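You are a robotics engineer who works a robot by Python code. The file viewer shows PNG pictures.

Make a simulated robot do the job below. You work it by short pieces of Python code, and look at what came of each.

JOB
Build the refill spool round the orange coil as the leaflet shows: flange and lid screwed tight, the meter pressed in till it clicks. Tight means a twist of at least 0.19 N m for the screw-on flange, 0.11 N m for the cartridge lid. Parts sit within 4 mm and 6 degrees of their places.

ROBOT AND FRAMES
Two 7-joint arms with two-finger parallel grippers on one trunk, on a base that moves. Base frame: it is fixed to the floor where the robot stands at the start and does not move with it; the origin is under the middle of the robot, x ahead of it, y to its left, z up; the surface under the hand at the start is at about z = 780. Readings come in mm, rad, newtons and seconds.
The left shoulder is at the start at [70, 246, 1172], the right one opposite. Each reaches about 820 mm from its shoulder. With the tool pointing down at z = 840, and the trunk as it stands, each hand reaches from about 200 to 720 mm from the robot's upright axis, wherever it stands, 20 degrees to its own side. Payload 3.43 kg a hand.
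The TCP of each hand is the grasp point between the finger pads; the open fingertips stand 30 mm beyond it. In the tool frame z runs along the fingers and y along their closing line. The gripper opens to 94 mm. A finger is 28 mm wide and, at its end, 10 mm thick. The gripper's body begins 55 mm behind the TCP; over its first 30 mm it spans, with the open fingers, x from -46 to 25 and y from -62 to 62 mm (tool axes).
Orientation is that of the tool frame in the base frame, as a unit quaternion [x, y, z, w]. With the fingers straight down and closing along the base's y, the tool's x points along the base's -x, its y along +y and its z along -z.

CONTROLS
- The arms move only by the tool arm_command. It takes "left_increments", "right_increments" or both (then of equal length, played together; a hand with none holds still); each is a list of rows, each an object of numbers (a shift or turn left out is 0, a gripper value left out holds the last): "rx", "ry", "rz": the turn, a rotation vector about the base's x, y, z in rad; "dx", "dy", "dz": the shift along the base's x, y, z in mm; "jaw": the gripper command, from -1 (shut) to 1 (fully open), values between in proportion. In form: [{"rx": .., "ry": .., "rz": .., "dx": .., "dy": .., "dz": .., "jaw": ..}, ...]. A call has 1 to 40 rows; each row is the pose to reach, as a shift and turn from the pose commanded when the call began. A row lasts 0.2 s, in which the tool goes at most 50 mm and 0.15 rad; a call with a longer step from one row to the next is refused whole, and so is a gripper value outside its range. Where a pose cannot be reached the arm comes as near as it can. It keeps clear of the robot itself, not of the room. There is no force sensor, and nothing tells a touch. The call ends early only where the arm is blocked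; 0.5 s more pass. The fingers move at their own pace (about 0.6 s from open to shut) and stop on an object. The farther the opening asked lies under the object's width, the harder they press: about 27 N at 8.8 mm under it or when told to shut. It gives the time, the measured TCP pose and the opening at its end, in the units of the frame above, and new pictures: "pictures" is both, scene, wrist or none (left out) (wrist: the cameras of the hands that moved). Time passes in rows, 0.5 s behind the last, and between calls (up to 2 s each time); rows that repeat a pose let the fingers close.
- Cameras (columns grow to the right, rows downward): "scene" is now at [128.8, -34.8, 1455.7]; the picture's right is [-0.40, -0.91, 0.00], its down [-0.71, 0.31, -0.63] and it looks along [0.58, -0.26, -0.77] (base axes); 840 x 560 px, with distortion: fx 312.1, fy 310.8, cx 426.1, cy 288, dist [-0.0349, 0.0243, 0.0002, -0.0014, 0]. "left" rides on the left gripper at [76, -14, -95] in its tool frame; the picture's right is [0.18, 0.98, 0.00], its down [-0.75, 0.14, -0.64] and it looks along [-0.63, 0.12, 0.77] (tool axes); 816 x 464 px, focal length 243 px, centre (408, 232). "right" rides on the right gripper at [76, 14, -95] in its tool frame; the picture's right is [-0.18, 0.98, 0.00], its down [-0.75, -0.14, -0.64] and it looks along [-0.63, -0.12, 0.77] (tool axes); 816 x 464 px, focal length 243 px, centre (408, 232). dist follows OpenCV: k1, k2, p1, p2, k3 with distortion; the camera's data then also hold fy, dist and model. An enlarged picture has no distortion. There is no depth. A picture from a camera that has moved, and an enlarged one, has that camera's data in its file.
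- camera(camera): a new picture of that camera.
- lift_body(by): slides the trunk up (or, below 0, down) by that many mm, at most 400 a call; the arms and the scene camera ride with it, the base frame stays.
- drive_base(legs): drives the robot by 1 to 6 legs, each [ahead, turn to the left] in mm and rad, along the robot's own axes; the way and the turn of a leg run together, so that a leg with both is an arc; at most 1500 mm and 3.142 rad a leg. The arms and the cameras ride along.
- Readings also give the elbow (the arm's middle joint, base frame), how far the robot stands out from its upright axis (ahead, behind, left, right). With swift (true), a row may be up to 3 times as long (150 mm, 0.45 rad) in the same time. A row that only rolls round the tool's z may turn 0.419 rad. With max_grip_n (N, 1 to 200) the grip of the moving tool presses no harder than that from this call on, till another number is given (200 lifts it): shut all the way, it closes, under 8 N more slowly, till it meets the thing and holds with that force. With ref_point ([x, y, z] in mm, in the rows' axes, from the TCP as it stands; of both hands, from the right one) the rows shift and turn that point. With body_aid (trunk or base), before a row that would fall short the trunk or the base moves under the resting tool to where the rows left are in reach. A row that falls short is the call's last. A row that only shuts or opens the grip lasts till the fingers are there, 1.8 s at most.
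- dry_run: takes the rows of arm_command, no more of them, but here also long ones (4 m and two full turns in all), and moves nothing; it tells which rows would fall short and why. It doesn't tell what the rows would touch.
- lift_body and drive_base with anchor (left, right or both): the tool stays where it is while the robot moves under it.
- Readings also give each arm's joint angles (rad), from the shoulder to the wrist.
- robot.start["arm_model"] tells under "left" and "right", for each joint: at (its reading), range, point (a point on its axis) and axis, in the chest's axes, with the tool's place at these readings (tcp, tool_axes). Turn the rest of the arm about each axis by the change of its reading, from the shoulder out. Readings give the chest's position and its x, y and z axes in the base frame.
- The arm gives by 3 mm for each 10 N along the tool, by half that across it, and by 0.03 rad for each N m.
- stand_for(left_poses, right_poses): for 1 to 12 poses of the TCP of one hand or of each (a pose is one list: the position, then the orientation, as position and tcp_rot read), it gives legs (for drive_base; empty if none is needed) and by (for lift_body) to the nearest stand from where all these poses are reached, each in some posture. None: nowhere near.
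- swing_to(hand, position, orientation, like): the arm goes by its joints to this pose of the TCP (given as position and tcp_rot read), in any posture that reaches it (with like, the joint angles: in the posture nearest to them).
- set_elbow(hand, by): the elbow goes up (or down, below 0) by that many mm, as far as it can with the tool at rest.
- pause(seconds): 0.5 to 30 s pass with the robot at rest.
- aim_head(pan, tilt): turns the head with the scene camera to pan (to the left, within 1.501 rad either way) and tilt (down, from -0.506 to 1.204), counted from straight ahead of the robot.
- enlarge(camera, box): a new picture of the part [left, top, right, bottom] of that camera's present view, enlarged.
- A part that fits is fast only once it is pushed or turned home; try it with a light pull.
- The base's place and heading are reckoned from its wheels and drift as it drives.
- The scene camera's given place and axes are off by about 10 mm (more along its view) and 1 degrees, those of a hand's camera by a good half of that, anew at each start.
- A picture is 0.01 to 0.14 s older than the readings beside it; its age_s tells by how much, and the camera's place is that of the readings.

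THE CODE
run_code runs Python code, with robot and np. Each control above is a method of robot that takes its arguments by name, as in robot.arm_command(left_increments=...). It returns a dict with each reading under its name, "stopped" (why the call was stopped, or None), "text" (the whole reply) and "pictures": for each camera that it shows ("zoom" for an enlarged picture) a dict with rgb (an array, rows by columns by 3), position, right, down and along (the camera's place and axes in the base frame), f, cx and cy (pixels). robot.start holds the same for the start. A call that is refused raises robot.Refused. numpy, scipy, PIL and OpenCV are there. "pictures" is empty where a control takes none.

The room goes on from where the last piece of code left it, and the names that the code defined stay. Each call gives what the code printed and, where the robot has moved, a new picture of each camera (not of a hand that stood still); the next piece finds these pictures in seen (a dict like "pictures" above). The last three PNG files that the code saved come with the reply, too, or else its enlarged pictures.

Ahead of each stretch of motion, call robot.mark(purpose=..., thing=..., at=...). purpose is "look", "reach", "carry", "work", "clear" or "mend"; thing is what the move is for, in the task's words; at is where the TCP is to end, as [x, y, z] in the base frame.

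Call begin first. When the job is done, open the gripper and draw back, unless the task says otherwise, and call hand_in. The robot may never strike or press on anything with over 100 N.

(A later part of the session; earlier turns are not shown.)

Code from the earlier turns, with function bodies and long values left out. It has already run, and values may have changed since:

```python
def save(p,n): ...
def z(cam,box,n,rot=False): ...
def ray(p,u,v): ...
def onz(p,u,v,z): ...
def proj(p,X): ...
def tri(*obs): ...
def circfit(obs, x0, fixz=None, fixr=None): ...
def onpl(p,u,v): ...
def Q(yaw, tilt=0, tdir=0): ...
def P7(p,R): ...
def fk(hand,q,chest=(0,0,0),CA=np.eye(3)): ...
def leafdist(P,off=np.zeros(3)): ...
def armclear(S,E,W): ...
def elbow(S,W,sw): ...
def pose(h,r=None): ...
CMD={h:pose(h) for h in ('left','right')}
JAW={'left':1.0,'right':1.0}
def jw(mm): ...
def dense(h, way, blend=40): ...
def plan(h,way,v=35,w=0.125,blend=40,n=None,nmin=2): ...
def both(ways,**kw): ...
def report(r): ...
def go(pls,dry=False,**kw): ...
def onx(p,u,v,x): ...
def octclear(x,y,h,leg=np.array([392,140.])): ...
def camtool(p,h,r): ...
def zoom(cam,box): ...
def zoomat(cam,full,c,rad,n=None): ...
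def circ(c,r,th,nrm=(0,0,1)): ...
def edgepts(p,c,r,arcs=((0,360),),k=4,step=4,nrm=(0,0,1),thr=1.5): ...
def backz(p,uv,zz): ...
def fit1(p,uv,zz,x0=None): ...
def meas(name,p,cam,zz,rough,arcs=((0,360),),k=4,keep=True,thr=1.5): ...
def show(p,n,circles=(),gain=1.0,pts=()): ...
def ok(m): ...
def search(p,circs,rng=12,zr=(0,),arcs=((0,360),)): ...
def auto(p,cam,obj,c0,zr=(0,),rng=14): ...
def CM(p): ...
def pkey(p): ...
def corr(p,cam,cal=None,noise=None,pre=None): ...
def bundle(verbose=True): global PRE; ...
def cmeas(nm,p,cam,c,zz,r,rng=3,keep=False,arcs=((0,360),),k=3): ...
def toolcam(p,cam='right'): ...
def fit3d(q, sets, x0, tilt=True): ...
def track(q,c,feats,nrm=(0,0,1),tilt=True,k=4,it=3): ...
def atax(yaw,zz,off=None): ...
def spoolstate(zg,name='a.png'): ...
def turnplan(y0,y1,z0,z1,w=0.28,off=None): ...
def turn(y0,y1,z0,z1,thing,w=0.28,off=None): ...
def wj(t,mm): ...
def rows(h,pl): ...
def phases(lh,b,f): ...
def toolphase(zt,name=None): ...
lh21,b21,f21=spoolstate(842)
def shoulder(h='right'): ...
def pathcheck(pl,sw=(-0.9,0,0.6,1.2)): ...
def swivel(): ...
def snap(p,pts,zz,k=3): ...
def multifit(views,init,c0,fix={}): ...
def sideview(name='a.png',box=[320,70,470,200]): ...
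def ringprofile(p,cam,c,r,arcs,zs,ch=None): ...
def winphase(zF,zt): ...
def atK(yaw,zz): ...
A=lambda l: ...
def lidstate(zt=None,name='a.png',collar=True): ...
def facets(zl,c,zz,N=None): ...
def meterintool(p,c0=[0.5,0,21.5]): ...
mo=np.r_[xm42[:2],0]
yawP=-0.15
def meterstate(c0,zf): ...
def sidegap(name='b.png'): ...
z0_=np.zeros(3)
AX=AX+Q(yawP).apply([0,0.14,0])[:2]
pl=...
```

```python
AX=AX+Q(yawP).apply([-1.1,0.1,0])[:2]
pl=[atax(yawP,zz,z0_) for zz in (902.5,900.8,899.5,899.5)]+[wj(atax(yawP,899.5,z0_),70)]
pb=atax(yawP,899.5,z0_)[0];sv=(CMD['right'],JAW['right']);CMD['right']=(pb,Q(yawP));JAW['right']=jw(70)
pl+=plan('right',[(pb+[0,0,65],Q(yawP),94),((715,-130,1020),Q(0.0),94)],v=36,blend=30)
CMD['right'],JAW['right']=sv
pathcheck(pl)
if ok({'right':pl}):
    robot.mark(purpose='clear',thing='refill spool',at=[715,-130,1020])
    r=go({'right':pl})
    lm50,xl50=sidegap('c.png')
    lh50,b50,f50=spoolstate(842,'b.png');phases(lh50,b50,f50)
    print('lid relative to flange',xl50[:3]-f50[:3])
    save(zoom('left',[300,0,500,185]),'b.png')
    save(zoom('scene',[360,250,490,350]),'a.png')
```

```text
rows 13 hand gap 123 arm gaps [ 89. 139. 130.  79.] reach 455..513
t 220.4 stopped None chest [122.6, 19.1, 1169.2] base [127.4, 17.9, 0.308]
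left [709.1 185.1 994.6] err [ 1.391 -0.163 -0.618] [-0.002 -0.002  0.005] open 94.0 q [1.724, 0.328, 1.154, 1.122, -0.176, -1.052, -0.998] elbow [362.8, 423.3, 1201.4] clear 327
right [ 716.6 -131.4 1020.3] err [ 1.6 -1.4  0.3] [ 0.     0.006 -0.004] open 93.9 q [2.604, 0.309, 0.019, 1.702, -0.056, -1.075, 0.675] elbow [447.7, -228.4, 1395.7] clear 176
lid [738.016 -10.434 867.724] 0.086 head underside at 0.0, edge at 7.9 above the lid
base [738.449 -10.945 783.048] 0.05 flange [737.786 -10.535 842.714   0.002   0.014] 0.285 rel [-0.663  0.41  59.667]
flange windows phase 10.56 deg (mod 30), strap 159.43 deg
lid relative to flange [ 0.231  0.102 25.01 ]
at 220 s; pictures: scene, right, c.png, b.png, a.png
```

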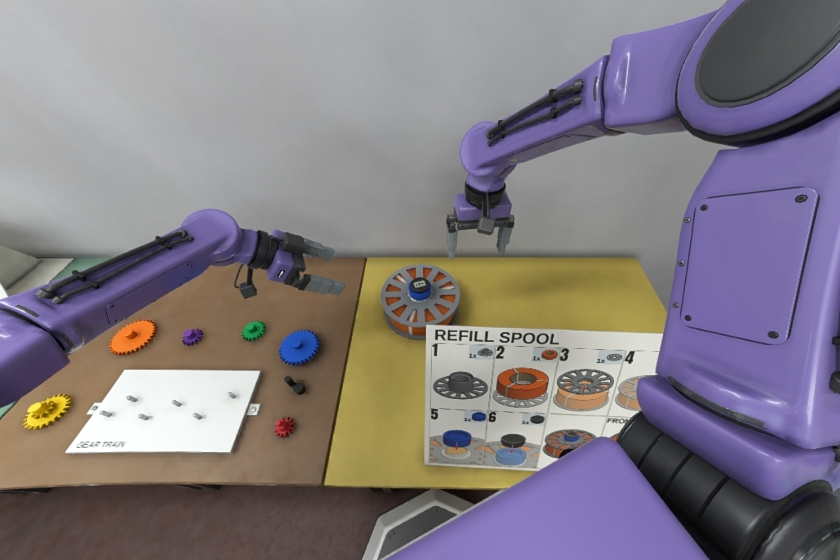

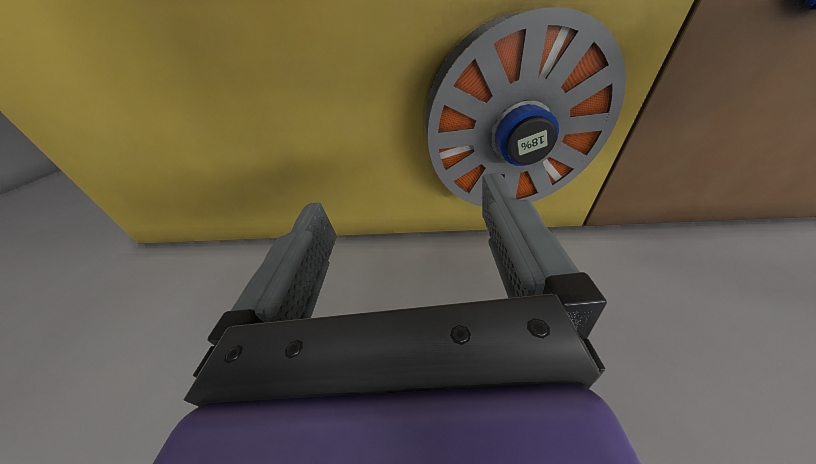

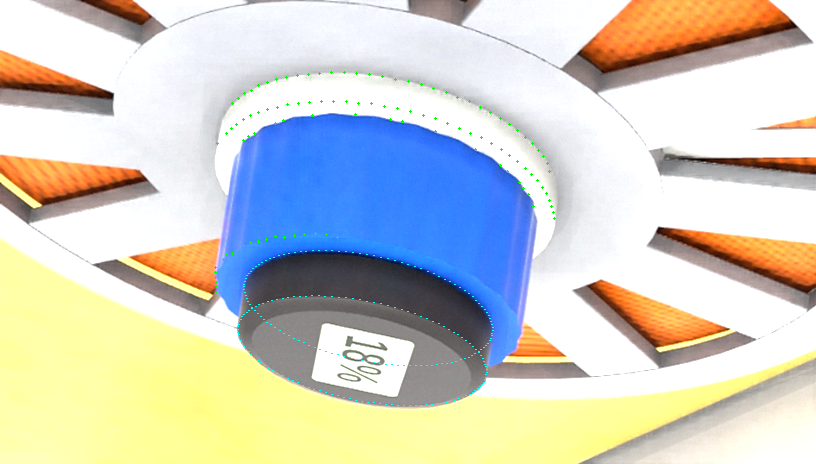

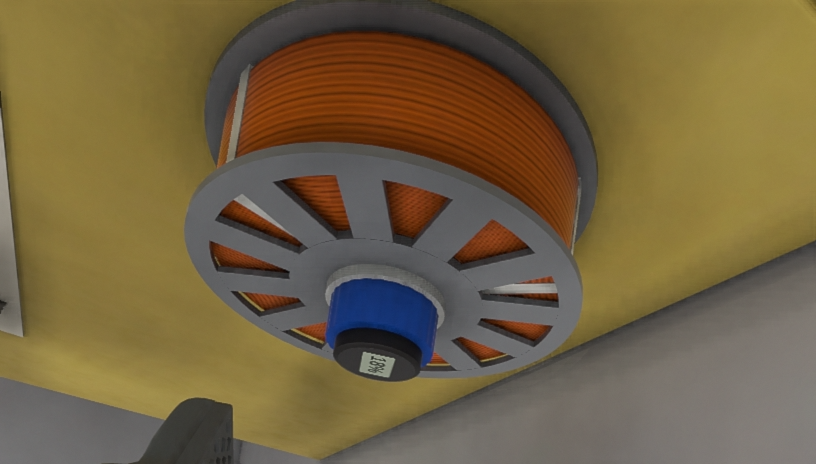

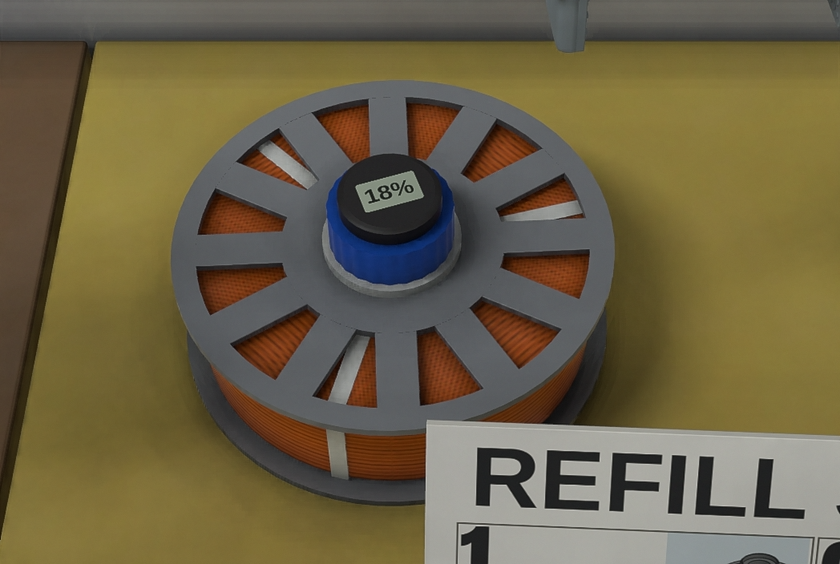

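```python
for nm,lh,b in (('after tightening',lh21,b21),('now',lh50,b50)):
    q=corr(lh,'left');az0=np.degrees(np.arctan2(q['position'][1]+10,q['position'][0]-739))
    f,e=track(q,b[:3]+[0,0,58.1],[(99.1,0,((az0+80,az0+150),(az0+205,az0+280))),(99.1,-4,((az0-70,az0+70),))],tilt=False,k=3)
    print(nm,f[:3]-b[:3],e);phases(lh,b,f)
print('lid above flange',xl50[:3]-f[:3])
```

```text
after tightening [-0.047  0.169 58.274] 0.086
flange windows phase 10.89 deg (mod 30), strap 159.42 deg
now [-0.037  0.231 58.226] 0.105
flange windows phase 10.89 deg (mod 30), strap 159.43 deg
lid above flange [-0.395  0.28  26.451]
at 220 s; pictures: none, as the robot has not moved
```

Request:
hand_in()

```text
Handed in.
```

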